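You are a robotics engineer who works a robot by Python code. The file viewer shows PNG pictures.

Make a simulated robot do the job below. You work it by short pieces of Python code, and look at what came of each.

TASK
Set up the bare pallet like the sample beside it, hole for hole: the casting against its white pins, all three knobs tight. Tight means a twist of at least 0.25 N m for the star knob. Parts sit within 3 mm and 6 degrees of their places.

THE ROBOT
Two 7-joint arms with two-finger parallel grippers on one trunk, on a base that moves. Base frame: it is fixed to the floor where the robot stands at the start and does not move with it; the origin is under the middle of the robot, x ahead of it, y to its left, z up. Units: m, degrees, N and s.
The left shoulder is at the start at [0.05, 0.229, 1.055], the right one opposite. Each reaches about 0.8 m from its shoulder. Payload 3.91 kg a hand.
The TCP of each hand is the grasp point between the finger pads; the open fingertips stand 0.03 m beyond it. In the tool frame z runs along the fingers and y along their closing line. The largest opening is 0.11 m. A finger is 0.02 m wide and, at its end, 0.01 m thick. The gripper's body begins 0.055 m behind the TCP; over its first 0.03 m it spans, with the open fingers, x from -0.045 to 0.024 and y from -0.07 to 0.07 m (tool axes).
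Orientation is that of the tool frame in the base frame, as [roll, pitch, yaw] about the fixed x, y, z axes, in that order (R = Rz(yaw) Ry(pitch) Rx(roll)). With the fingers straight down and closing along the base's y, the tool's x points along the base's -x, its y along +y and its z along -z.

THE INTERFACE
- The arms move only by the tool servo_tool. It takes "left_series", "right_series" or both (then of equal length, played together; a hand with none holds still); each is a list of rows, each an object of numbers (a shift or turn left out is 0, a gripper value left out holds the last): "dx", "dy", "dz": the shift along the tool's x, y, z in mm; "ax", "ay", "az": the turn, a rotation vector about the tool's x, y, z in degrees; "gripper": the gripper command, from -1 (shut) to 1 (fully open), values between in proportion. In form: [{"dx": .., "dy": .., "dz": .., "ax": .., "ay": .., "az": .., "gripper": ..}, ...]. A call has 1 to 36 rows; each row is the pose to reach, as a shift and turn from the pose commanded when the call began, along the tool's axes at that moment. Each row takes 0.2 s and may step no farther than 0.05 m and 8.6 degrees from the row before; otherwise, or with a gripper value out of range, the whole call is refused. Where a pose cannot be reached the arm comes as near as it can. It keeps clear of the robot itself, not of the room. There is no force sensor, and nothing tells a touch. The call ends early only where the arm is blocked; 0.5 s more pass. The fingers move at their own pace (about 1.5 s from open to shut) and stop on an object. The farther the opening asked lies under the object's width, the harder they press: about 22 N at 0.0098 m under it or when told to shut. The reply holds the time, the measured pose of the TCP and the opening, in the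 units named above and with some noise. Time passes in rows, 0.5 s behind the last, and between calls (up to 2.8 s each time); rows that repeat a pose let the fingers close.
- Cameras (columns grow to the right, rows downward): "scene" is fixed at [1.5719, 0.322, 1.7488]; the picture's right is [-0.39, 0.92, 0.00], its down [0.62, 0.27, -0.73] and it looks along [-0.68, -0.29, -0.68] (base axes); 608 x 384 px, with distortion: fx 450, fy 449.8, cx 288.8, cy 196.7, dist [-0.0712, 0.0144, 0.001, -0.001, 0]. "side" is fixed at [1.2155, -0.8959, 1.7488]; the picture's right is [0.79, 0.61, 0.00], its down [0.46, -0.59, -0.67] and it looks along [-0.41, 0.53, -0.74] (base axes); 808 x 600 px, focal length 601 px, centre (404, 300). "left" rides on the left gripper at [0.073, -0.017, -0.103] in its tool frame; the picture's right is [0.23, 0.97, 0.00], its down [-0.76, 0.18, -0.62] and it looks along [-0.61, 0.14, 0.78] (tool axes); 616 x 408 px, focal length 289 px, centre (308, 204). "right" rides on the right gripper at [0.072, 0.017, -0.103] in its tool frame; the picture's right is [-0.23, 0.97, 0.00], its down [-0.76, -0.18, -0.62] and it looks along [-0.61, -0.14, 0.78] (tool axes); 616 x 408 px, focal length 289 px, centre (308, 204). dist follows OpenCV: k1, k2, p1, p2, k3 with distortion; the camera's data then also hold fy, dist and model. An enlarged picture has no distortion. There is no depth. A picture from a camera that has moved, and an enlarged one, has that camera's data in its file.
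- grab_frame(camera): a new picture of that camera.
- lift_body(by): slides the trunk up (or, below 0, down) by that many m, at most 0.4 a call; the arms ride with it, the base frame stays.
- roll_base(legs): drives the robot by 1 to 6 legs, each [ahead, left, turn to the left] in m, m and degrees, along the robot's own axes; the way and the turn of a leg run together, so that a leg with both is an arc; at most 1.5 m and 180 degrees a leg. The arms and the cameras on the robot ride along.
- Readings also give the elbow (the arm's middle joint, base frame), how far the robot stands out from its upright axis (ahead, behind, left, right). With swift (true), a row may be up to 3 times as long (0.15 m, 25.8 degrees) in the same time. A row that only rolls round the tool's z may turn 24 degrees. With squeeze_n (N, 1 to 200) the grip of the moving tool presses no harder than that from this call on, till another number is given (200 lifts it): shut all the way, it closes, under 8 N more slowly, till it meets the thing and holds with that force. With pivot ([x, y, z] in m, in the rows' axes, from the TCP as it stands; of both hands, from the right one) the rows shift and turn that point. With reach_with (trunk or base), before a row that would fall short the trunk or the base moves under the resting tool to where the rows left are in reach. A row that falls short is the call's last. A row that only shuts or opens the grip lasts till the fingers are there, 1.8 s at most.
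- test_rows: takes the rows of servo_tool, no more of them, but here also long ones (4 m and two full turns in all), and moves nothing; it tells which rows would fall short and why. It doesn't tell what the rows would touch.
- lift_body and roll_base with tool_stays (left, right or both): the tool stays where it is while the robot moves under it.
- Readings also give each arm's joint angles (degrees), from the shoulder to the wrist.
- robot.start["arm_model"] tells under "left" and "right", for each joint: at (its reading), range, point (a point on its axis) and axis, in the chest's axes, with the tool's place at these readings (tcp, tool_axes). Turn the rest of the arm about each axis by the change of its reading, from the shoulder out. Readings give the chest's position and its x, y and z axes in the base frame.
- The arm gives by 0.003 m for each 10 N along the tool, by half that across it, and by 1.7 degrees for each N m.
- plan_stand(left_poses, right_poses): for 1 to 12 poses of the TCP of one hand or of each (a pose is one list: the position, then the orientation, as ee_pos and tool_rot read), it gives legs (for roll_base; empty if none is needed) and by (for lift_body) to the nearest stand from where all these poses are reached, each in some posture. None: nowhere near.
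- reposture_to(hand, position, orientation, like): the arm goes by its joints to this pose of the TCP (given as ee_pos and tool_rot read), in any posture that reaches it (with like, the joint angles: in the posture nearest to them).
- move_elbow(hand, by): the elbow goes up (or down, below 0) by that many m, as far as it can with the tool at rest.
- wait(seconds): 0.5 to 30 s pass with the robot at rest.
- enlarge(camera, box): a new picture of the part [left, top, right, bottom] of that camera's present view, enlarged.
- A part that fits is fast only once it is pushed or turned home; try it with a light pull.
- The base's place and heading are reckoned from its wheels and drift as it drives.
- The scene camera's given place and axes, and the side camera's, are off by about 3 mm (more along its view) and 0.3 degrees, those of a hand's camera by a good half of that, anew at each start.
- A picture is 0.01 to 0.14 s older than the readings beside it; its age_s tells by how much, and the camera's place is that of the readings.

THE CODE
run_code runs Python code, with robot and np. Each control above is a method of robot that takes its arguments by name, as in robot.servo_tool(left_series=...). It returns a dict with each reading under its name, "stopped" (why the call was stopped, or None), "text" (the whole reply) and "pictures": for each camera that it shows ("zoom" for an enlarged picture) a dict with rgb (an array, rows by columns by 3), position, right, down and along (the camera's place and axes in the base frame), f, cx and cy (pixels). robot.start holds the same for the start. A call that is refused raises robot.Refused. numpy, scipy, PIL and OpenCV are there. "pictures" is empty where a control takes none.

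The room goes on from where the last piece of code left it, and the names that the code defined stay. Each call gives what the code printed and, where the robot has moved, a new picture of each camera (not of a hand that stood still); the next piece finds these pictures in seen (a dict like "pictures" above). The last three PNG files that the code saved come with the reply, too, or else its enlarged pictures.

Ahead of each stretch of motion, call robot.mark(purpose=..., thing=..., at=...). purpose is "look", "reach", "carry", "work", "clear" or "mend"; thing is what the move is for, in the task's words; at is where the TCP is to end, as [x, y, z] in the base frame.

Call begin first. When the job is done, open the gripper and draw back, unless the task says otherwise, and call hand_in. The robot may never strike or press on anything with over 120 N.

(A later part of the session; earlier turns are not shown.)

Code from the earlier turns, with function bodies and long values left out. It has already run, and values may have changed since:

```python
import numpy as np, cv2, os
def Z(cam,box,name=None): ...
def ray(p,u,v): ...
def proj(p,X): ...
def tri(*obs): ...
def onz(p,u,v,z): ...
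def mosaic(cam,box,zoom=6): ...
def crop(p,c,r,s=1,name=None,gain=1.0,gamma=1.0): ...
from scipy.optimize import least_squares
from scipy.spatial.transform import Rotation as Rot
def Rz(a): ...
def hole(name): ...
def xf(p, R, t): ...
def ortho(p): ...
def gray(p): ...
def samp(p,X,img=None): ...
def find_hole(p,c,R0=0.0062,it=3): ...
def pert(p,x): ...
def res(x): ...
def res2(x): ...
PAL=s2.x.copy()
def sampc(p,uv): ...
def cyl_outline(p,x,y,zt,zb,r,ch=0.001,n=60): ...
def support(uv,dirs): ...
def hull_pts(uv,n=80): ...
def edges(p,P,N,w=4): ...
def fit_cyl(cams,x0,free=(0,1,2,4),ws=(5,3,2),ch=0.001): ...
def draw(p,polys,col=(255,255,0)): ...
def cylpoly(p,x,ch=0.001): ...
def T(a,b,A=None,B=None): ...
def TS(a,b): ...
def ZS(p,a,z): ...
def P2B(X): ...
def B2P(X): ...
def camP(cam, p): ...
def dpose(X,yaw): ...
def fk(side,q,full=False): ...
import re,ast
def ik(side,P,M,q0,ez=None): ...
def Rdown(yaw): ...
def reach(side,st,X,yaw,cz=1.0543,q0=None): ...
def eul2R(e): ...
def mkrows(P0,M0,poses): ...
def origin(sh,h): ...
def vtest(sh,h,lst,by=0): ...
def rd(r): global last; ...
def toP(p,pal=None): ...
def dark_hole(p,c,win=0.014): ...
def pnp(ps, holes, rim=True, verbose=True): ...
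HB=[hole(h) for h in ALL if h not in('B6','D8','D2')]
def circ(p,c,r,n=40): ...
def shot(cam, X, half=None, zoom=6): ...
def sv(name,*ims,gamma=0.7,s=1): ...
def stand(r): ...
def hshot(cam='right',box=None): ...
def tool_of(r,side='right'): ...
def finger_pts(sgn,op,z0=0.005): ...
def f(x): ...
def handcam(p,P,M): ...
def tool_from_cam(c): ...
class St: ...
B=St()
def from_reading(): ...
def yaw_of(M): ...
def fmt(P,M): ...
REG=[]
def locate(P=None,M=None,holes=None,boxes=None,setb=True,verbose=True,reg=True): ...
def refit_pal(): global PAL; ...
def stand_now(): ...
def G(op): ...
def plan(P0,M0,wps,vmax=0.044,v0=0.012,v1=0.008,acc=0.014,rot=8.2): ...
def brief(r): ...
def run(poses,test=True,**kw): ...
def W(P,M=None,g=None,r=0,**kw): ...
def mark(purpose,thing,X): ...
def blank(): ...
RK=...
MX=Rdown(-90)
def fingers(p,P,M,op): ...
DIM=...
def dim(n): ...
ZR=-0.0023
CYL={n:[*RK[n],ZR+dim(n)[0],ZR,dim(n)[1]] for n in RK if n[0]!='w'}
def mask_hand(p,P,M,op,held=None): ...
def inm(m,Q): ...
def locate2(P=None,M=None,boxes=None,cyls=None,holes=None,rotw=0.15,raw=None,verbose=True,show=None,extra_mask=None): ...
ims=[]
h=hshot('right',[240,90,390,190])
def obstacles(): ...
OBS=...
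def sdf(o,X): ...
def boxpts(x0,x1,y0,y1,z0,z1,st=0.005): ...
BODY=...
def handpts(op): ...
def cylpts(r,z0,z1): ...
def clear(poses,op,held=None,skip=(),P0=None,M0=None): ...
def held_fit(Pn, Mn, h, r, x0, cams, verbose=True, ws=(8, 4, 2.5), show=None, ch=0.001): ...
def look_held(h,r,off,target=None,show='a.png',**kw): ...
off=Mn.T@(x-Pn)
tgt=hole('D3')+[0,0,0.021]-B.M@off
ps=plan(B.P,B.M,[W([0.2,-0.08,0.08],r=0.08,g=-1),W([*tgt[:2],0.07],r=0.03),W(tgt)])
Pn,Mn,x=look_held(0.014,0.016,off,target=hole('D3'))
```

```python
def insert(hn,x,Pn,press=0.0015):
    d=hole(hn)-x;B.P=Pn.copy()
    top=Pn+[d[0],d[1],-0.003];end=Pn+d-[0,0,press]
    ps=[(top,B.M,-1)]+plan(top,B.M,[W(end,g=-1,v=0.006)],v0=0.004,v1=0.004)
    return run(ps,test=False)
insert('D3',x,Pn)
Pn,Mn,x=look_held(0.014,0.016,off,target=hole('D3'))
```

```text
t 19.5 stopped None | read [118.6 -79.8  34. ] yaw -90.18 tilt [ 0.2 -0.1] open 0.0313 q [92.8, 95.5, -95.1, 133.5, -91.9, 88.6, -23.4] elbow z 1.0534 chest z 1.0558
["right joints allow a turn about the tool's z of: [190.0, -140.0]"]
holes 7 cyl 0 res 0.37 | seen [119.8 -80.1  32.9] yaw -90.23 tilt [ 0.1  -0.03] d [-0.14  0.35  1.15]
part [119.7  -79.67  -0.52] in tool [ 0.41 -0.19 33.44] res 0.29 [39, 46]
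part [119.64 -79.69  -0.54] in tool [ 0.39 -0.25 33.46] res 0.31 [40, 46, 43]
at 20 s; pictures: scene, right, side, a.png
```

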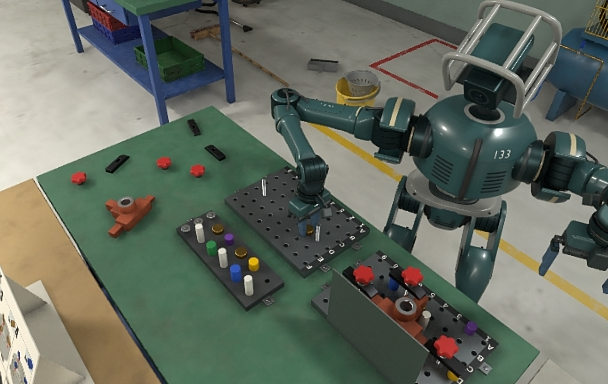

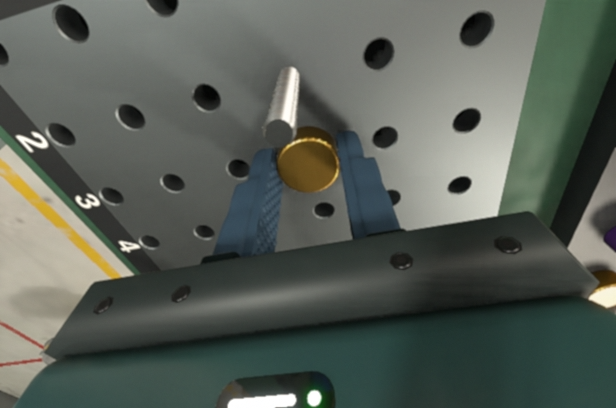

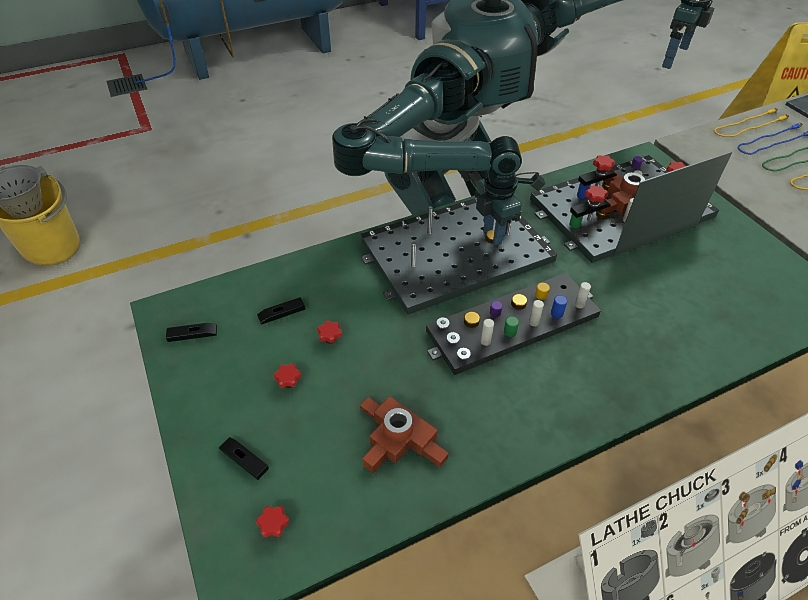

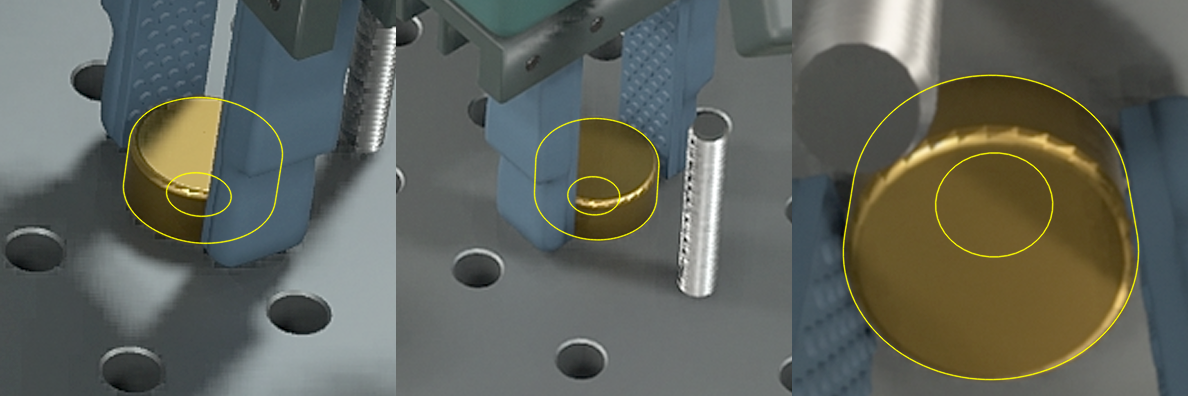

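```python
mark('work','gold pad',B.P)
c0=B.P.copy();zs=Pn[2]
run([(c0-[0,0,0.0025],B.M,-1)]*2,test=False)
Pn1,Mn,x1=look_held(0.014,0.016,off,target=hole('D3'))
run([(c0,B.M,-1),(np.r_[c0[:2],zs+0.0012],B.M,-1)],test=False)
Pn2,Mn,x2=look_held(0.014,0.016,off,target=hole('D3'))
```

```text
t 20.0 stopped None | read [118.6 -79.8  34. ] yaw -90.18 tilt [ 0.2 -0.1] open 0.0313 q [92.7, 95.5, -95.0, 133.4, -91.9, 88.5, -23.5] elbow z 1.0534 chest z 1.0559
["right joints allow a turn about the tool's z of: [190.0, -140.0]"]
holes 7 cyl 0 res 0.28 | seen [119.8 -80.   32.9] yaw -90.22 tilt [ 0.12 -0.03] d [-0.18  0.36  3.63]
part [119.68 -79.67  -0.53] in tool [ 0.39 -0.18 33.43] res 0.3 [39, 46]
part [119.63 -79.68  -0.54] in tool [ 0.39 -0.24 33.43] res 0.32 [40, 46, 44]
t 20.6 stopped None | read [118.7 -79.8  34. ] yaw -90.18 tilt [ 0.2 -0.1] open 0.0313 q [92.7, 95.5, -94.9, 133.5, -91.8, 88.7, -23.4] elbow z 1.0534 chest z 1.0555
["right joints allow a turn about the tool's z of: [190.0, -140.0]"]
holes 7 cyl 0 res 0.37 | seen [119.8 -80.   32.9] yaw -90.23 tilt [ 0.06 -0.04] d [-0.12  0.36 -1.23]
part [119.68 -79.68  -0.52] in tool [ 0.39 -0.2  33.41] res 0.32 [39, 45]
part [119.59 -79.65  -0.57] in tool [ 0.42 -0.29 33.46] res 0.34 [40, 45, 45]
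at 21 s; pictures: scene, side, a.png
```

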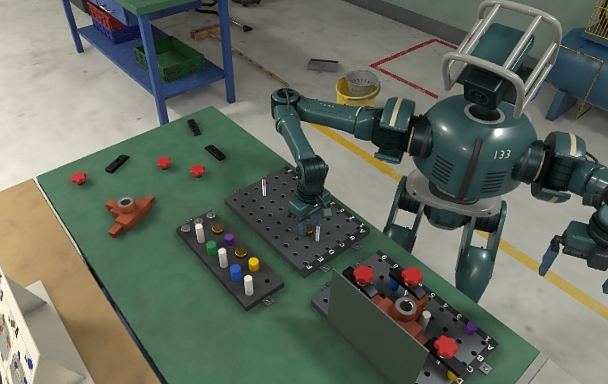

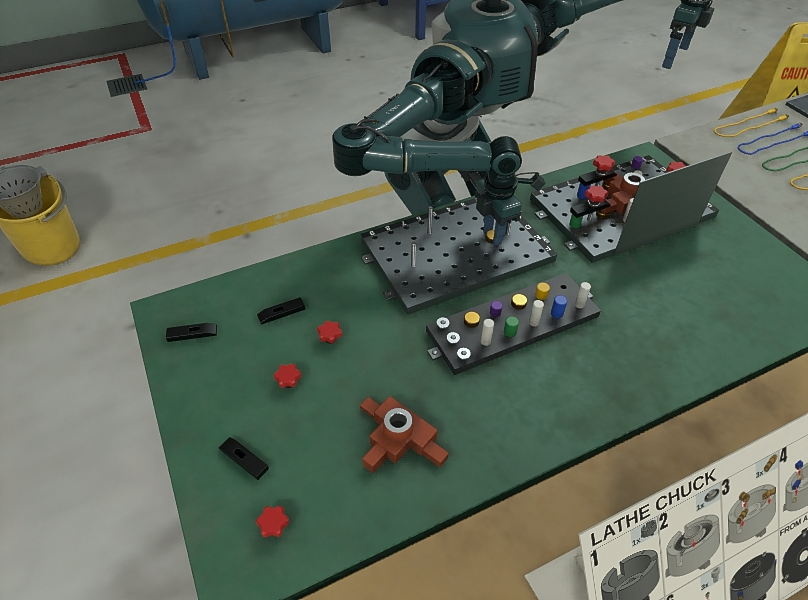

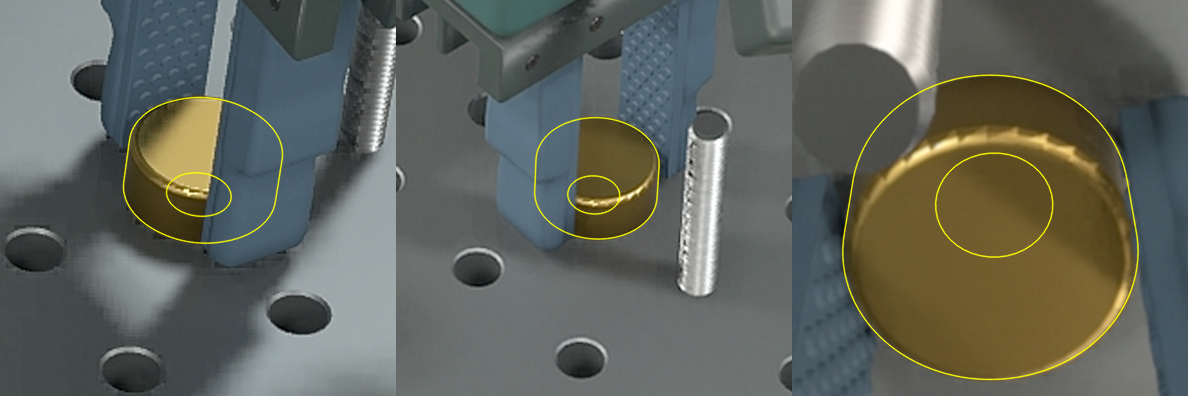

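```python
def brief(r):
    print('t',r['time_s'],'stop',r['stopped'],'| read',fmt(*from_reading()),'open',r['right_opening'],'q',[round(v) for v in r['right_joint angles']],'elb z',r['right_elbow'][2])
    extra=[l for l in r['text'].split('\n') if not re.match(r'(time_s|left_|right_|trunk travel|robot x|stands out|chest |right joints allow)',l)]
    if extra: print(extra)
THING={'r':'gold pad','p':'white pin','purple':'purple pin','yellow':'yellow support','green':'green support','blue':'blue support'}
def thing(n): return THING.get(n) or THING[n[0]]
TIP={'r':0.003,'purple':0.006,'yellow':0.007,'green':0.014,'blue':0.022,'p':0.036}   # fingertips over the part's underside
def tip(n): return TIP.get(n) or TIP[n[0]]
def release(n,hn,rise=None):
    h,r=dim(n);CYL[hn]=[*hole(hn)[:2],h-0.0003,-0.0003,r];g=G(2*r+0.012)
    top=np.r_[B.P[:2],h+0.03+0.008]
    mark('clear',thing(n),top)
    run([(B.P,B.M,g)]+plan(B.P,B.M,[W(top,g=g)],v0=0.012,v1=0.03),test=False)
def reach_pin(n,via=(),zc=0.105):
    h,r=dim(n);op=2*r+0.012;tg=np.r_[RK[n],ZR+tip(n)+0.03]
    wps=[W([*B.P[:2],max(zc,B.P[2]+.005)],g=G(op),r=0.04)]+[W(v,r=0.06) for v in via]+[W([*RK[n],max(zc,h+0.07)],MX,r=0.04),W(tg)]
    ps=plan(B.P,B.M,wps,v0=0.02)
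    assert clear(ps,op,skip=('rack',))>0.0035
    mark('reach',thing(n),tg);run(ps)
    Pn,Mn=locate2(cyls=[c for k_,c in CYL.items() if k_!=n]);REG.append((tool_of(last),(Pn,Mn)))
    assert np.abs(Pn-tg).max()<0.005
    B.P=Pn.copy()
    run([(tg,B.M,G(2*r+0.006)),(tg,B.M,-1)] if np.linalg.norm(Pn-tg)>0.0005 else [(Pn,B.M,-1)],test=False)
    assert abs(last['right_opening']-2*r)<0.003
    B.off=np.array([0,0,B.P[2]-ZR+0.0004]);CYL.pop(n)
def carry_pin(n,hn,via=(),zc=0.06):
    # zc: height of the part's underside on the way
    h,r=dim(n);off=B.off;tgt=hole(hn)+[0,0,0.020]-B.M@off;z=zc+off[2]
    wps=[W(B.P+[0,0,0.02],g=-1,v=0.012),W([*B.P[:2],z],r=0.03)]+[W([*v,z],r=0.06) for v in via]+[W([*tgt[:2],z],r=0.03),W(tgt)]
    ps=plan(B.P,B.M,wps,v0=0.006)
    held=np.vstack([cylpts(r,off[2]-h,off[2]),cylpts(.006,off[2],off[2]+.016)])
    assert clear(ps[3:],2*r,held,P0=ps[2][0],skip=('pallet',))>0.004
    mark('carry',thing(n),tgt-[0,0,0.02]);run(ps)
    Pn,Mn,x=look_held(h,r,off,target=hole(hn),show='b.png');B.off=Mn.T@(x-Pn)
    return Pn,Mn,x
def seat_pin(n,hn,Pn,x):
    h,r=dim(n);d=hole(hn)-x-[0,0,0.0004];assert np.linalg.norm(d[:2])<0.005
    B.P=Pn.copy();top=Pn+[d[0],d[1],-0.002];end=Pn+d
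    ps=[(top,B.M,-1)]+plan(top,B.M,[W(end-[0,0,0.0035],g=-1,v=0.006)],v0=0.004,v1=0.004);ps.append(ps[-1])
    run(ps,test=False)
    mark('work',thing(n),end)
    run([(end,B.M,-1),(end+[0,0,0.0012],B.M,-1)],test=False)
    Pn,Mn,x=look_held(h,r,B.off,target=hole(hn))
    assert x[2]<0.0003 and np.linalg.norm((x-hole(hn))[:2])<0.0015,'not seated'
release('r3','D3')
reach_pin('r2',zc=0.09)
Pn,Mn,x=carry_pin('r2','D7',via=[(0.2,-0.23)])
```

```text
t 21.7 stop None | read [115.5 -77.7  51.5] yaw -90.18 tilt [ 0.3 -0. ] open 0.0442 q [94, 96, -92, 134, -89, 92, -23] elb z 1.0534
clearance [('r2', 6.0), ('p2', 6.4), ('D3', 16.9), ('table', 20.7)]
t 23.7 stop None | read [ 310.3 -129.8   30.2] yaw -90.18 tilt [ 0.1 -0.1] open 0.0442 q [95, 78, -98, 86, -89, 87, -54] elb z 1.0595
holes 3 cyl 5 res 0.47 | seen [ 312.4 -130.7   30.3] yaw -90.23 tilt [-0.02 -0.28] d [ 0.37  1.28 -0.39]
t 24.4 stop None | read [ 309.9 -130.5   30.2] yaw -90.18 tilt [ 0.2 -0.1] open 0.0309 q [95, 78, -98, 86, -89, 87, -54] elb z 1.0605
clearance [('sD8', 19.0), ('p2', 23.2), ('table', 24.0), ('rack', 30.3)]
t 27.1 stop None | read [ 117.1 -239.    52.6] yaw -90.18 tilt [ 0.2 -0.1] open 0.0309 q [97, 120, -92, 123, -91, 95, -58] elb z 1.0407
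holes 9 cyl 0 res 0.73 | seen [ 119.4 -240.3   52.6] yaw -90.19 tilt [ 0.03 -0.3 ] d [-0.59 -0.31 -0.81]
part [ 119.5  -240.91   20.73] in tool [-0.44  0.08 31.86] res 0.43 [37, 47]
part [ 119.31 -240.68   20.28] in tool [-0.2  -0.12 32.32] res 0.49 [36, 47, 51]
at 27 s; pictures: scene, right, side, b.png
```

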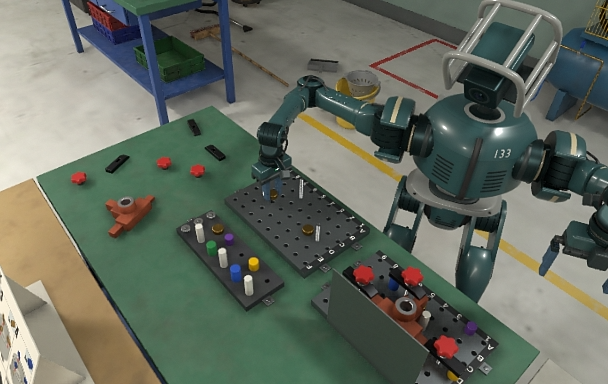

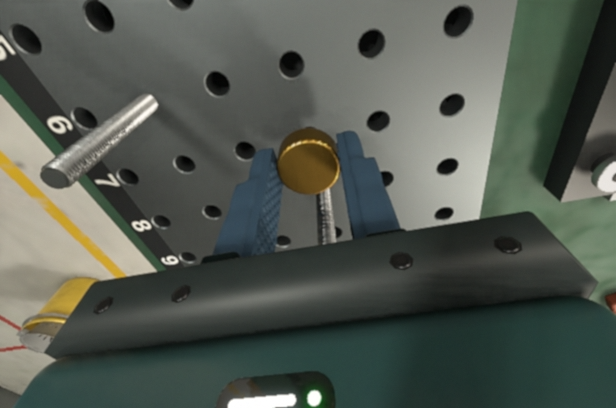

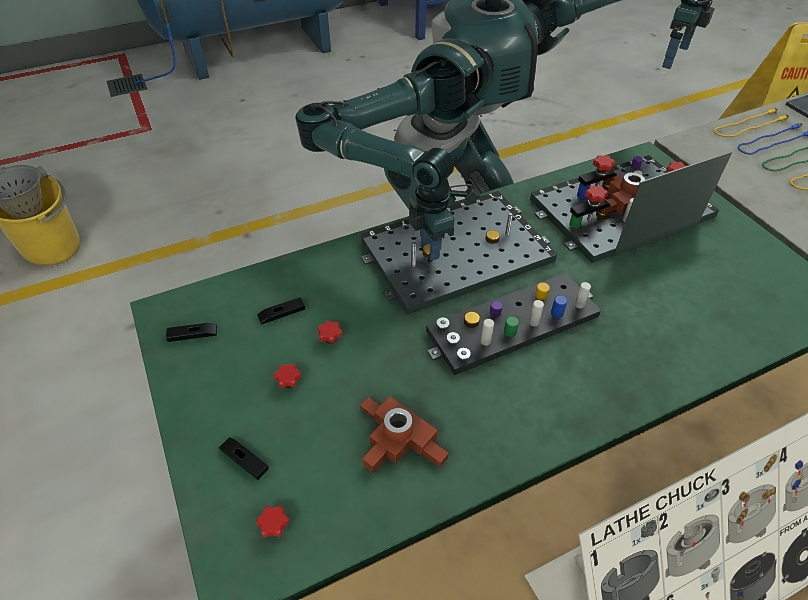

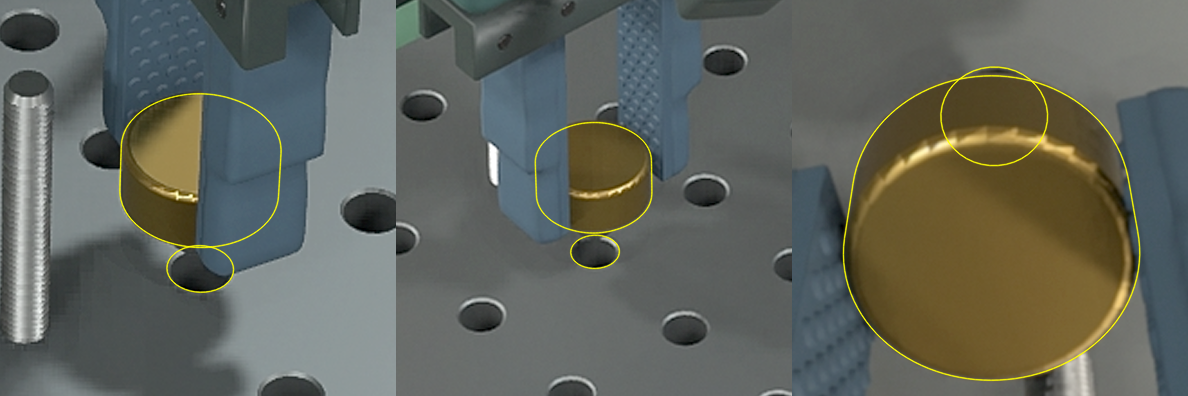

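```python
print([ (p['age_s']) for p in B.raw],[p['age_s'] for p in B.fx])
Pn,Mn,x=look_held(0.014,0.016,B.off,target=hole('D7'),show='b.png')
print([ (p['age_s']) for p in B.raw],[p['age_s'] for p in B.fx])
Pn_,Mn_=locate2(rotw=1.0,boxes=[[0,0,260,172],[200,0,460,172],[100,100,360,272],[300,60,560,232]],show='a.png')
```

```text
[0.034, 0.034] [0.074, 0.115, 0.034]
holes 9 cyl 0 res 0.79 | seen [ 119.4 -240.4   52.6] yaw -90.19 tilt [ 0.06 -0.17] d [-0.63 -0.44 -0.79]
part [ 119.66 -240.89   20.72] in tool [-0.36  0.25 31.89] res 0.42 [35, 47]
part [ 119.31 -240.72   20.33] in tool [-0.19 -0.09 32.28] res 0.41 [35, 47, 51]
[0.034, 0.034] [0.074, 0.115, 0.034]
holes 11 cyl 0 res 0.64 | seen [ 119.4 -240.3   52.6] yaw -90.20 tilt [ 0.08 -0.22] d [-0.62 -0.35 -0.78]
at 27 s; pictures: b.png
```

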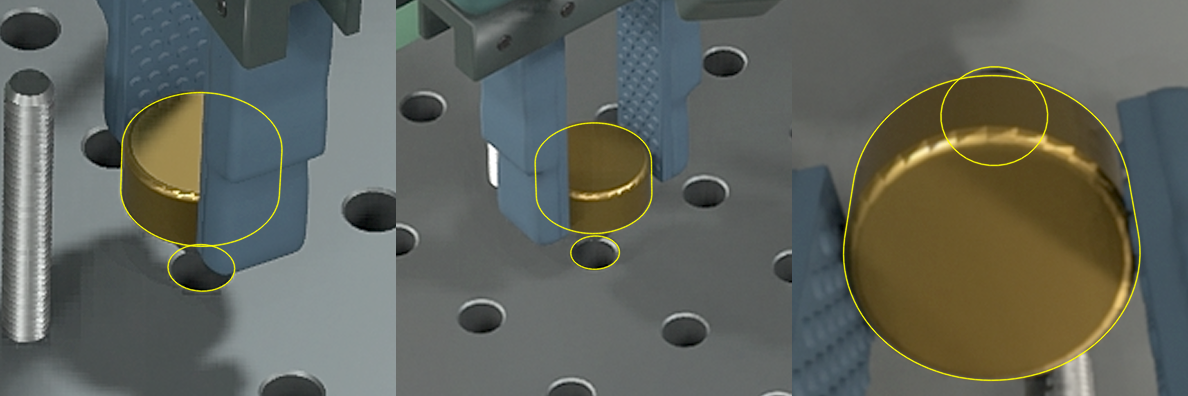

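```python
_plan=plan
def plan(P0,M0,wps,ease=0.0,**kw):
    if not ease: return _plan(P0,M0,wps,**kw)
    a=np.array(wps[-2]['P'] if len(wps)>1 else P0);b=wps[-1]['P'];u=(b-a)/np.linalg.norm(b-a)
    w=[dict(v) for v in wps];w[-1]['P']=b-u*ease
    ps=_plan(P0,M0,w,**kw);return ps+[(b,ps[-1][1],ps[-1][2])]
def reach_pin(n,via=(),zc=0.105):
    h,r=dim(n);op=2*r+0.012;tg=np.r_[RK[n],ZR+tip(n)+0.03]
    wps=[W([*B.P[:2],max(zc,B.P[2]+.005)],g=G(op),r=0.04)]+[W(v,r=0.06) for v in via]+[W([*RK[n],max(zc,h+0.07)],MX,r=0.04),W(tg)]
    ps=plan(B.P,B.M,wps,v0=0.02,v1=0.004,ease=0.001)
    assert clear(ps,op,skip=('rack',))>0.0035
    mark('reach',thing(n),tg);run(ps)
    Pn,Mn=locate2(cyls=[c for k_,c in CYL.items() if k_!=n]);REG.append((tool_of(last),(Pn,Mn)))
    assert np.abs(Pn-tg).max()<0.005
    B.P=Pn.copy()
    run([(tg,B.M,G(2*r+0.006)),(tg,B.M,-1)] if np.linalg.norm(Pn-tg)>0.0006 else [(Pn,B.M,-1)],test=False)
    assert abs(last['right_opening']-2*r)<0.003
    B.off=np.array([0,0,B.P[2]-ZR+0.0004]);CYL.pop(n)
def carry_pin(n,hn,via=(),zc=0.06):
    h,r=dim(n);off=B.off;tgt=hole(hn)+[0,0,0.020]-B.M@off;z=zc+off[2]
    wps=[W(B.P+[0,0,0.02],g=-1,v=0.012),W([*B.P[:2],z],r=0.03)]+[W([*v,z],r=0.06) for v in via]+[W([*tgt[:2],z],r=0.03),W(tgt)]
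    ps=plan(B.P,B.M,wps,v0=0.006,v1=0.004,ease=0.001)
    held=np.vstack([cylpts(r,off[2]-h,off[2]),cylpts(.006,off[2],off[2]+.016)])
    assert clear(ps[3:],2*r,held,P0=ps[2][0],skip=('pallet',))>0.004
    mark('carry',thing(n),tgt-[0,0,0.02]);run(ps)
    Pn,Mn,x=look_held(h,r,off,target=hole(hn),show='b.png');B.off=Mn.T@(x-Pn)
    return Pn,Mn,x
seat_pin('r2','D7',Pn,x)
release('r2','D7')
reach_pin('yellow',zc=0.095)
Pn,Mn,x=carry_pin('yellow','D1',via=[(0.2,0.0)],zc=0.05)
```

```text
t 28.4 stop None | read [ 117.9 -237.4   32.4] yaw -90.28 tilt [ 0.2 -0.2] open 0.0309 q [95, 120, -96, 123, -93, 90, -58] elb z 1.0433
t 28.9 stop None | read [ 117.9 -237.3   32.5] yaw -90.28 tilt [ 0.3 -0.2] open 0.0309 q [95, 120, -96, 123, -93, 90, -58] elb z 1.0414
holes 9 cyl 0 res 0.59 | seen [ 119.8 -239.3   32.1] yaw -90.22 tilt [ 0.13 -0.18] d [-0.27  0.42 -0.98]
part [ 119.77 -239.66   -0.4 ] in tool [-0.26 -0.09 32.5 ] res 0.33 [36, 47]
part [ 119.68 -239.67   -0.41] in tool [-0.27 -0.18 32.51] res 0.34 [36, 47, 51]
t 30.0 stop None | read [ 117.2 -238.7   52.7] yaw -90.18 tilt [-0.1  0. ] open 0.0444 q [96, 120, -91, 123, -90, 95, -58] elb z 1.0394
clearance [('yellow', 6.0), ('blue', 6.4), ('D7', 16.4), ('table', 24.7)]
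t 32.7 stop None | read [309.8 -75.3  36. ] yaw -90.18 tilt [-0.2  0. ] open 0.0381 q [89, 72, -90, 87, -90, 89, -46] elb z 1.0532
holes 3 cyl 3 res 0.63 | seen [311.9 -75.6  35.6] yaw -90.17 tilt [-0.   -0.01] d [-0.12  0.42  0.91]
t 33.7 stop None | read [309.7 -75.1  35.6] yaw -90.18 tilt [-0.1  0. ] open 0.0249 q [89, 72, -90, 87, -90, 89, -46] elb z 1.0532
clearance [('sD2', 22.0), ('table', 24.0), ('blue', 28.3), ('rack', 28.7)]
t 36.3 stop None | read [117.2   1.9  57.4] yaw -90.18 tilt [-0.1  0. ] open 0.0249 q [89, 78, -87, 132, -88, 92, -8] elb z 1.0564
holes 1 cyl 1 res 0.59 | seen [119.2   0.7  56.7] yaw -89.90 tilt [-0.07 -0.02] d [-0.83  0.73 -0.73]
part [119.52   0.09  19.14] in tool [-0.62  0.39 37.53] res 0.19 [41, 38]
part [119.35   0.12  19.25] in tool [-0.6   0.23 37.42] res 0.5 [41, 39, 41]
at 36 s; pictures: scene, right, side, a.png, b.png
```

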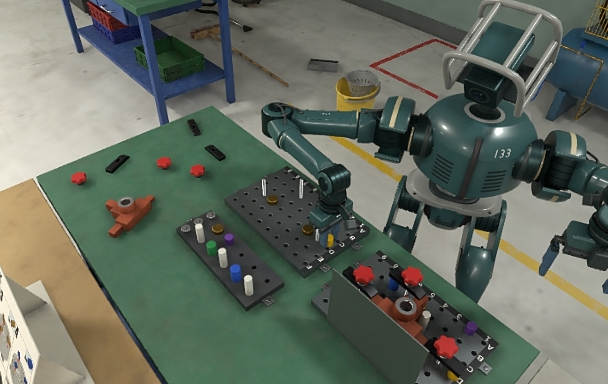

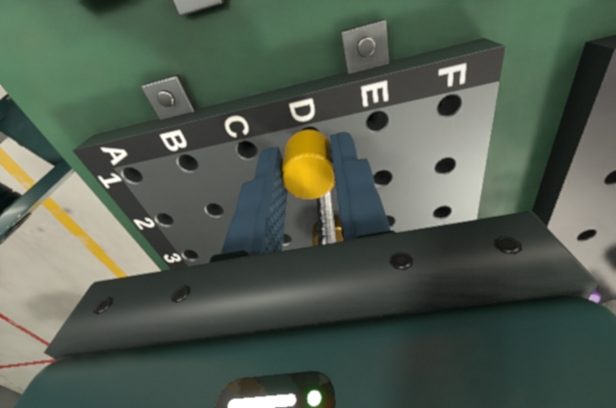

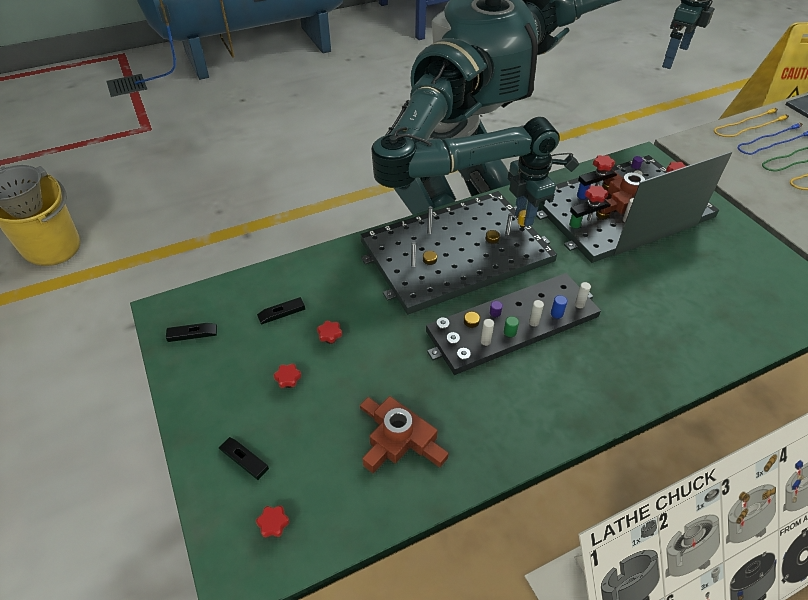

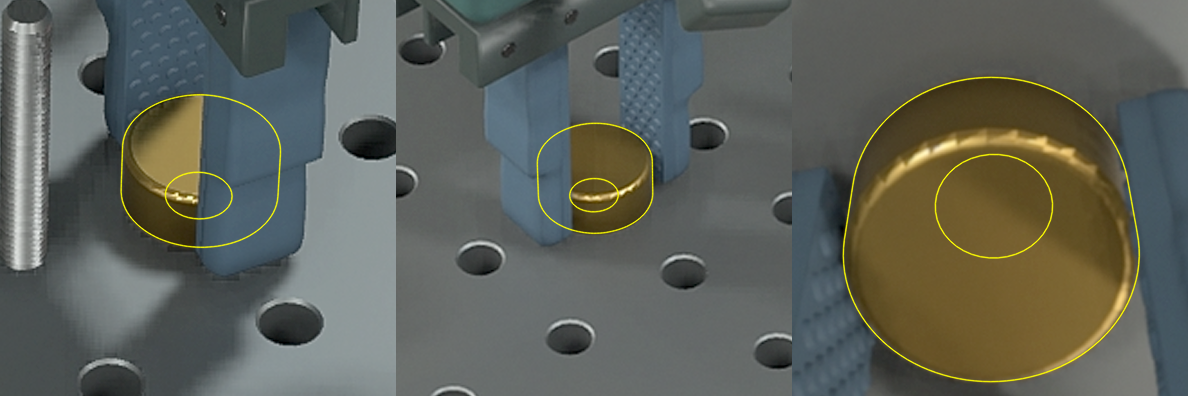

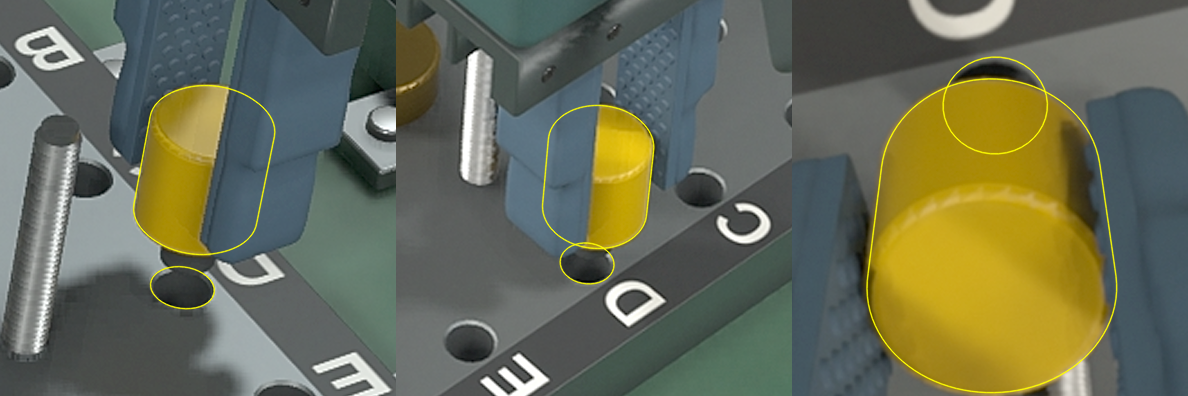

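```python
seat_pin('yellow','D1',Pn,x)
release('yellow','D1')
reach_pin('blue',zc=0.115)
Pn,Mn,x=carry_pin('blue','B7',via=[(0.29,-0.11),(0.16,-0.24)],zc=0.055)
```

```text
t 37.5 stop None | read [117.6   0.7  35.7] yaw -90.18 tilt [-0.1  0. ] open 0.0249 q [86, 78, -88, 131, -92, 89, -8] elb z 1.052
t 38.2 stop None | read [117.9   1.5  37.8] yaw -90.28 tilt [-0.2  0.1] open 0.0249 q [86, 78, -88, 131, -91, 89, -9] elb z 1.0523
holes 2 cyl 0 res 0.01 | seen [120.1   0.3  38. ] yaw -90.02 tilt [ 0.02 -0.  ] d [ 0.28 -0.3  -0.26]
part [120.33  -0.28   0.37] in tool [-0.6   0.22 37.59] res 0.2 [41, 39]
part [120.25  -0.32   0.59] in tool [-0.63  0.13 37.37] res 0.48 [41, 39, 41]
Traceback (most recent call last):
  File "code41", line 2, in <module>
    seat_pin('yellow','D1',Pn,x)
    ~~~~~~~~^^^^^^^^^^^^^^^^^^^^
  File "code38", line 45, in seat_pin
    assert x[2]<0.0003 and np.linalg.norm((x-hole(hn))[:2])<0.0015,'not seated'
           ^^^^^^^^^^^^^^^^^^^^^^^^^^^^^^^^^^^^^^^^^^^^^^^^^^^^^^^
AssertionError: not seated
at 38 s; pictures: scene, right, side, a.png
```

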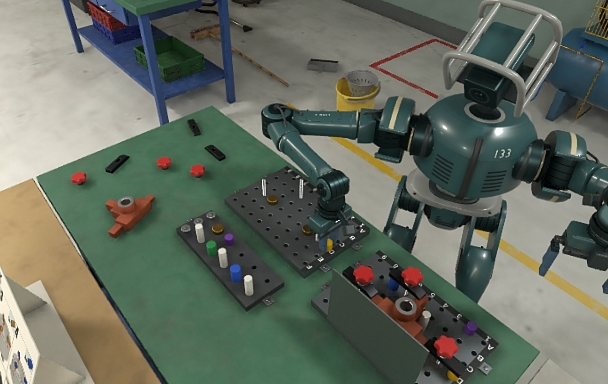

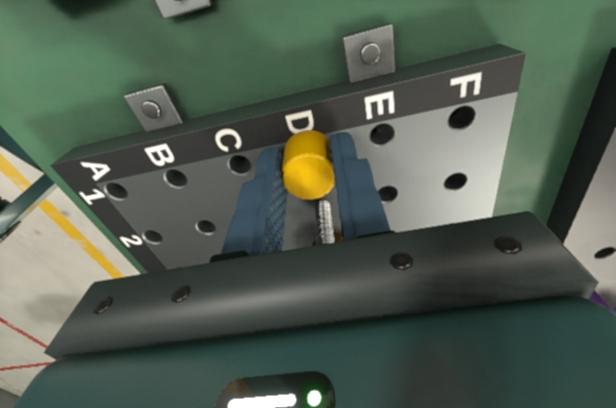

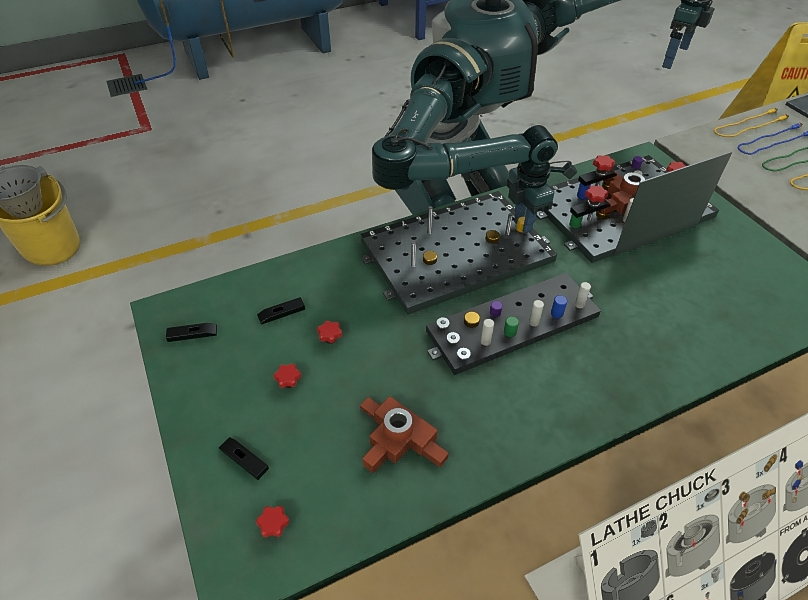

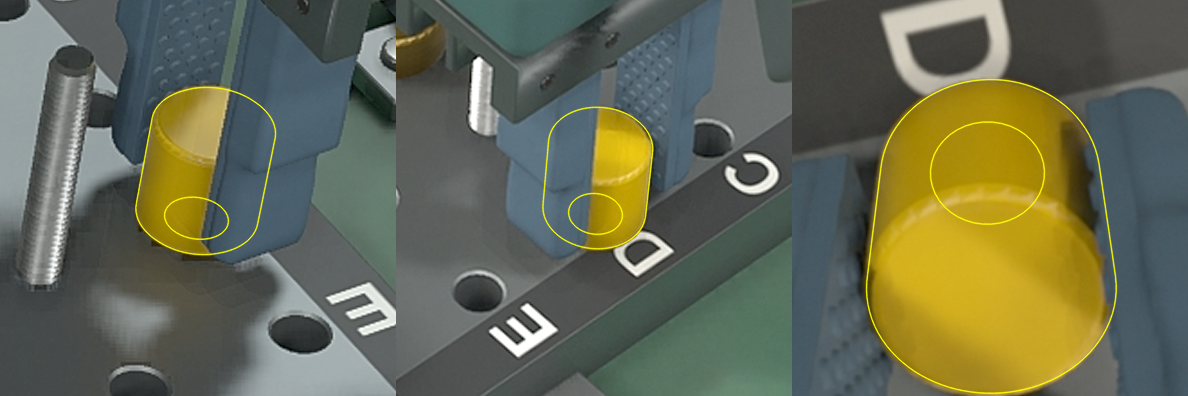

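```python
mark('work','yellow support',B.P)
end=B.P-[0,0,0.0012]
ps=[(end+[0,0,z],B.M,-1) for z in(0.006,0.002,-0.002,-0.006,-0.006,-0.006)]
run(ps,test=False)
Pn,Mn,x=look_held(0.026,0.013,B.off,target=hole('D1'),P=end,M=B.M)
run([(end+[0,0,z],B.M,-1) for z in(-0.001,0.0012,0.0012,0.0012)],test=False)
Pn,Mn,x=look_held(0.026,0.013,B.off,target=hole('D1'));blank()
```

```text
t 39.5 stop None | read [117.9   0.4  36.2] yaw -90.18 tilt [-0.  0.] open 0.0249 q [86, 78, -88, 132, -92, 89, -8] elb z 1.0523
holes 3 cyl 0 res 0.16 | seen [120.    0.3  36.6] yaw -90.18 tilt [-0.06 -0.  ] d [ 0.2  -0.3  -0.44]
part [119.86  -0.34  -0.61] in tool [-0.65 -0.12 37.2 ] res 0.19 [41, 39]
part [119.88  -0.34  -0.51] in tool [-0.64 -0.1  37.09] res 0.33 [41, 39, 41]
t 40.4 stop None | read [117.8   1.3  37.6] yaw -90.18 tilt [-0.2  0. ] open 0.0249 q [86, 78, -88, 132, -91, 89, -8] elb z 1.0523
holes 1 cyl 0 res 0.0 | seen [119.6   0.3  38.4] yaw -90.00 tilt [ 0. -0.] d [-0.19 -0.27  0.13]
part [119.86  -0.33   1.07] in tool [-0.67  0.23 37.29] res 0.21 [41, 39]
part [119.77  -0.28   1.15] in tool [-0.62  0.14 37.21] res 0.36 [41, 39, 41]
at 40 s; pictures: scene, side, a.png, z.png
```

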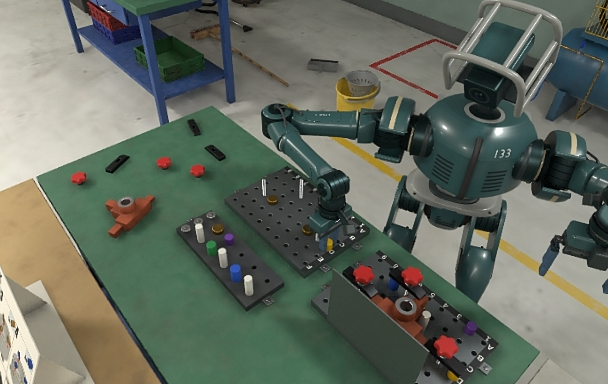

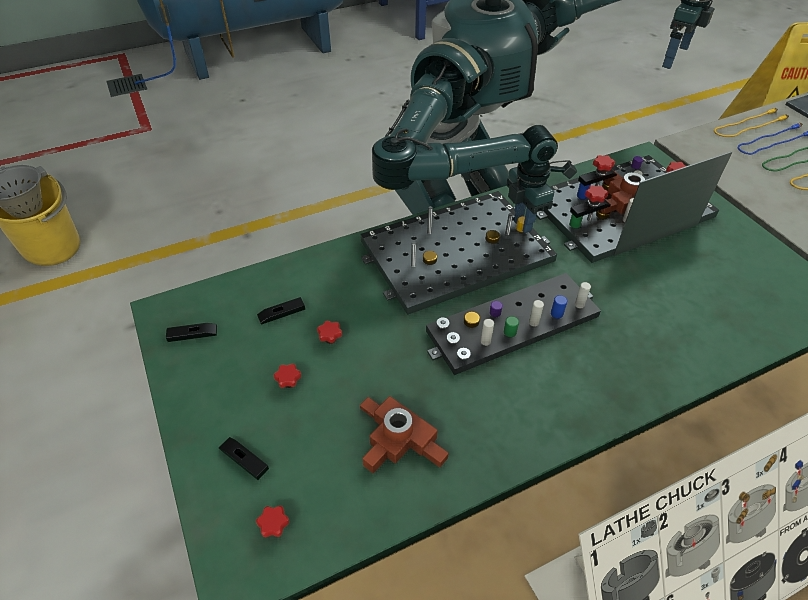

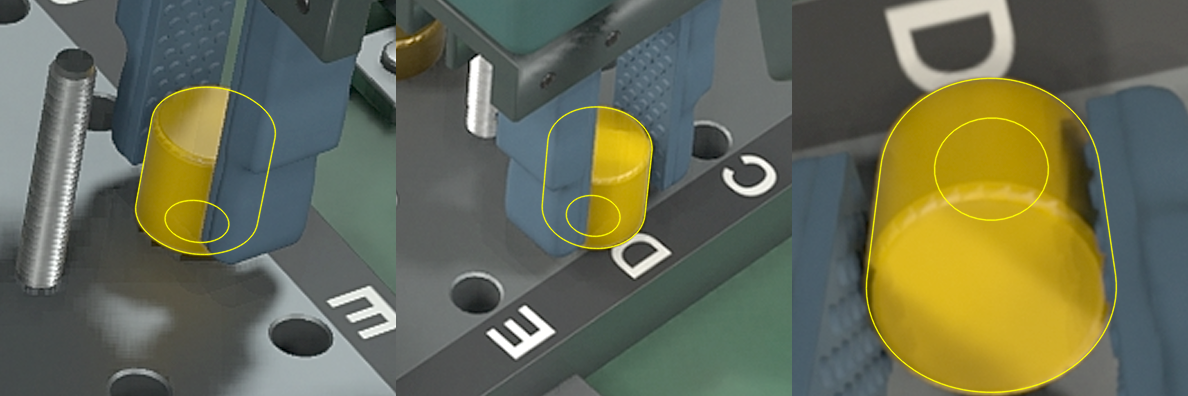

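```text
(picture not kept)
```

```python
def seat_pin(n,hn,Pn,x):
    h,r=dim(n);d=hole(hn)-x-[0,0,0.0004];assert np.linalg.norm(d[:2])<0.005
    B.P=Pn.copy();top=Pn+[d[0],d[1],-0.002];end=Pn+d
    ps=[(top,B.M,-1)]+plan(top,B.M,[W(end-[0,0,0.002],g=-1,v=0.006)],v0=0.004,v1=0.003,ease=0.001)
    run(ps,test=False)
    Pn,Mn,x=look_held(h,r,B.off,target=hole(hn),show='c.png');os.remove('c.png')
    assert x[2]<0.0003 and np.linalg.norm((x-hole(hn))[:2])<0.0015,'not seated'
def release(n,hn):
    h,r=dim(n);CYL[hn]=[*hole(hn)[:2],h-0.0003,-0.0003,r];g=G(2*r+0.012)
    top=np.r_[B.P[:2],h+0.03+0.008]
    mark('clear',thing(n),top)
    run([(B.P,B.M,g)]+plan(B.P,B.M,[W(top,g=g)],v0=0.012,v1=0.03),test=False)
mark('carry','yellow support',end)
run([(end-[0,0,0.0015],B.M,-1)]*2,test=False)
release('yellow','D1')
reach_pin('blue',zc=0.115)
Pn,Mn,x=carry_pin('blue','B7',via=[(0.29,-0.11),(0.16,-0.24)],zc=0.055)
```

```text
t 40.9 stop None | read [119.    1.5  37.2] yaw -90.18 tilt [-0.1  0. ] open 0.0249 q [86, 78, -88, 132, -92, 89, -8] elb z 1.0523
t 42.2 stop None | read [118.    0.8  63.4] yaw -90.18 tilt [-0.1  0.1] open 0.0379 q [88, 78, -84, 132, -88, 93, -8] elb z 1.0562
clearance [('blue', 6.0), ('D1', 17.8), ('sD2', 24.7), ('p3', 36.0)]
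t 44.5 stop None | read [366.9 -75.6  49.9] yaw -90.18 tilt [-0.1  0. ] open 0.0379 q [89, 63, -87, 68, -91, 92, -56] elb z 1.0528
holes 1 cyl 3 res 0.2 | seen [369.5 -76.3  49.2] yaw -90.21 tilt [-0.26  0.07] d [ 1.49 -0.27 -0.55]
t 45.2 stop None | read [365.  -76.5  50.2] yaw -90.28 tilt [-0.1  0. ] open 0.0254 q [89, 63, -87, 69, -91, 92, -56] elb z 1.0518
clearance [('sB6', 22.0), ('table', 24.0), ('sD8', 24.3), ('D7', 25.3)]
t 48.7 stop None | read [  37.4 -239.4   74. ] yaw -90.18 tilt [-0.1  0. ] open 0.0254 q [89, 135, -82, 136, -84, 95, -60] elb z 1.059
holes 5 cyl 1 res 0.36 | seen [  40.  -240.8   76.7] yaw -90.09 tilt [-0.61  0.9 ] d [ 0.02 -0.75  4.27]
part [  39.43 -239.64   21.76] in tool [ 0.25 -0.01 54.92] res 0.25 [48, 54]
part [  39.58 -239.75   21.92] in tool [ 0.15  0.14 54.75] res 0.44 [48, 53, 32]
at 49 s; pictures: scene, right, side, b.png
```

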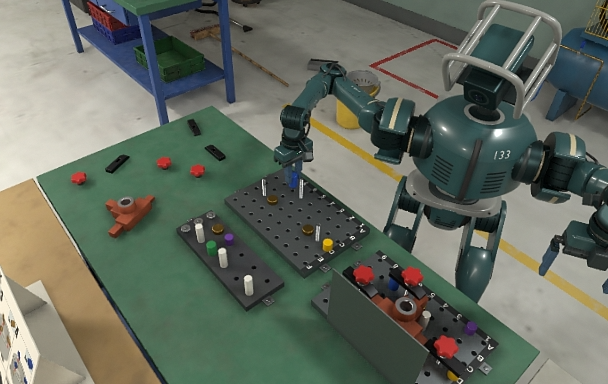

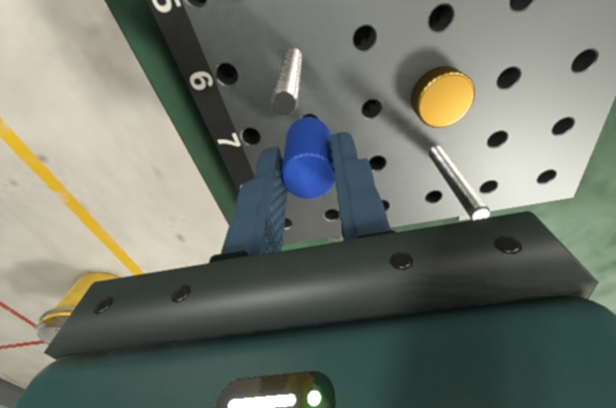

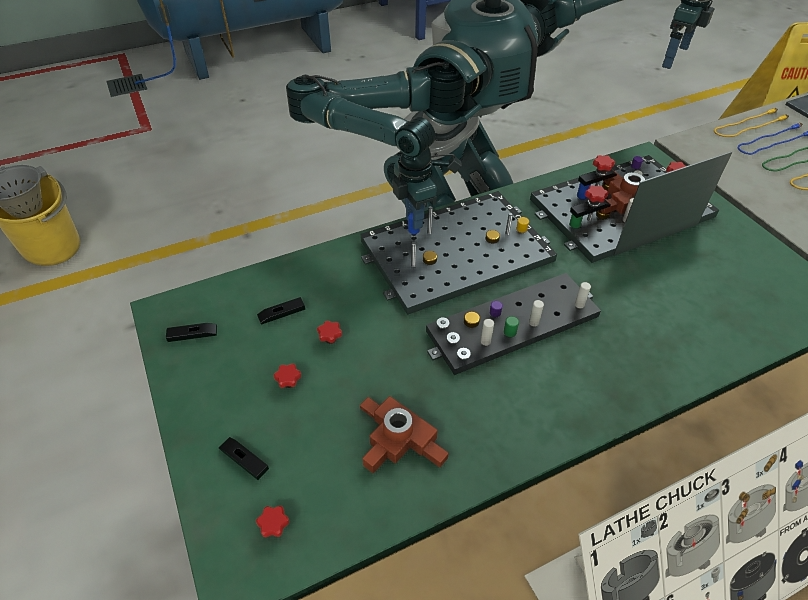

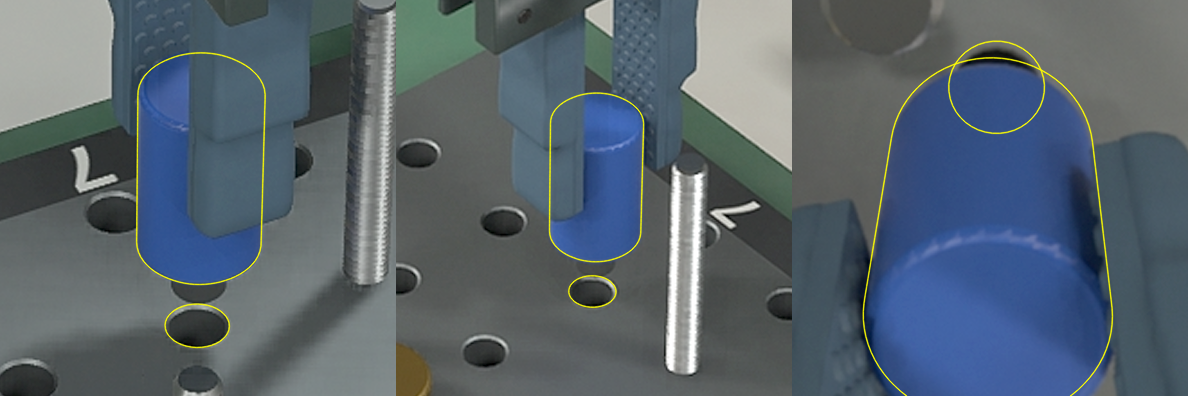

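```python
REG.pop();refit_pal();print(PAL,np.round([ (B2P(a[0])-b[0])*1000 for a,b in REG],1).std(0))
def look_held(h,r,off,target=None,show='a.png',P=None,ch=0.001):
    Pn=B.P if P is None else P;Mn=B.M;x0=Pn+Mn@off
    fx=[shot(c,x0+[0,0,h/3]) for c in('side','scene')]
    x=held_fit(Pn,Mn,h,r,x0,fx,verbose=False,ws=(9,5),ch=ch);Pn=x-Mn@off;x=held_fit(Pn,Mn,h,r,x,fx,ws=(4,2.5),ch=ch);Pn=x-Mn@off
    if show:
        ims=[]
        for p in fx:
            q=crop(p,proj(p,x+[0,0,h/2-0.008]),(90,110),1.6,gamma=0.7);pl=[cylpoly(q,[x[0],x[1],x[2]+h,x[2],r],ch)]
            if target is not None: pl+=[circ(q,target,0.0068)]
            ims.append(draw(q,pl))
        sv(show,*ims,gamma=1)
    B.fx=fx
    return Pn,Mn,x
def seat_pin(n,hn,Pn,x):
    h,r=dim(n);d=hole(hn)-x-[0,0,0.0004];assert np.linalg.norm(d[:2])<0.005
    B.P=Pn.copy();top=Pn+[d[0],d[1],-0.002];end=Pn+d
    ps=[(top,B.M,-1)]+plan(top,B.M,[W(end-[0,0,0.002],g=-1,v=0.006)],v0=0.004,v1=0.003,ease=0.001)
    run(ps,test=False)
    Pn,Mn,x=look_held(h,r,B.off,target=hole(hn),show=None,P=end)
    assert x[2]<0.0003 and np.linalg.norm((x-hole(hn))[:2])<0.0015,'not seated'
B.off=np.array([0,0,0.0524]);Pn,Mn,x=look_held(0.042,0.013,B.off,show=None)
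seat_pin('blue','B7',Pn,x)
release('blue','B7')
reach_pin('green',zc=0.115)
Pn,Mn,x=carry_pin('green','D9',via=[(0.30,-0.215),(0.2,-0.32)],zc=0.055)
```

```text
[  0.6763   0.1507   0.822  -26.7517] [0.5754 0.6057 0.5127]
part [  39.49 -239.63   21.71] in tool [-0.01  0.02 52.4 ] res 0.23 [47, 51]
t 50.0 stop None | read [  40.6 -239.1   53.1] yaw -90.15 tilt [-0.  0.] open 0.0254 q [88, 136, -87, 137, -88, 90, -60] elb z 1.063
part [  39.79 -240.34   -0.7 ] in tool [-0.    0.   52.41] res 0.26 [47, 51]
t 51.3 stop None | read [  39.2 -240.7   79.5] yaw -90.15 tilt [-0.  0.] open 0.0385 q [89, 136, -80, 136, -83, 95, -60] elb z 1.0598
clearance [('green', 6.0), ('purple', 14.0), ('B7', 16.5), ('sB6', 21.0)]
t 54.2 stop None | read [ 366.8 -188.7   39.6] yaw -90.15 tilt [-0.1  0. ] open 0.0385 q [76, 72, -70, 64, -97, 94, -70] elb z 1.033
holes 0 cyl 4 res 0.24 | seen [ 367.5 -187.9   39.5] yaw -90.22 tilt [-0.23 -0.04] d [-0.55  0.12 -2.19]
t 54.9 stop None | read [ 367.9 -186.7   42. ] yaw -90.15 tilt [-0.1  0. ] open 0.0253 q [76, 72, -70, 64, -97, 94, -70] elb z 1.033
clearance [('purple', 18.1), ('sD8', 22.0), ('table', 24.0), ('p1', 26.5)]
t 57.8 stop None | read [ 121.6 -319.7   65.7] yaw -90.15 tilt [-0.1  0. ] open 0.0251 q [81, 125, -82, 112, -85, 88, -75] elb z 1.0859
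part [ 121.02 -320.5    20.52] in tool [-0.01 -0.01 44.37] res 0.35 [35, 50]
at 58 s; pictures: scene, right, side, b.png
```

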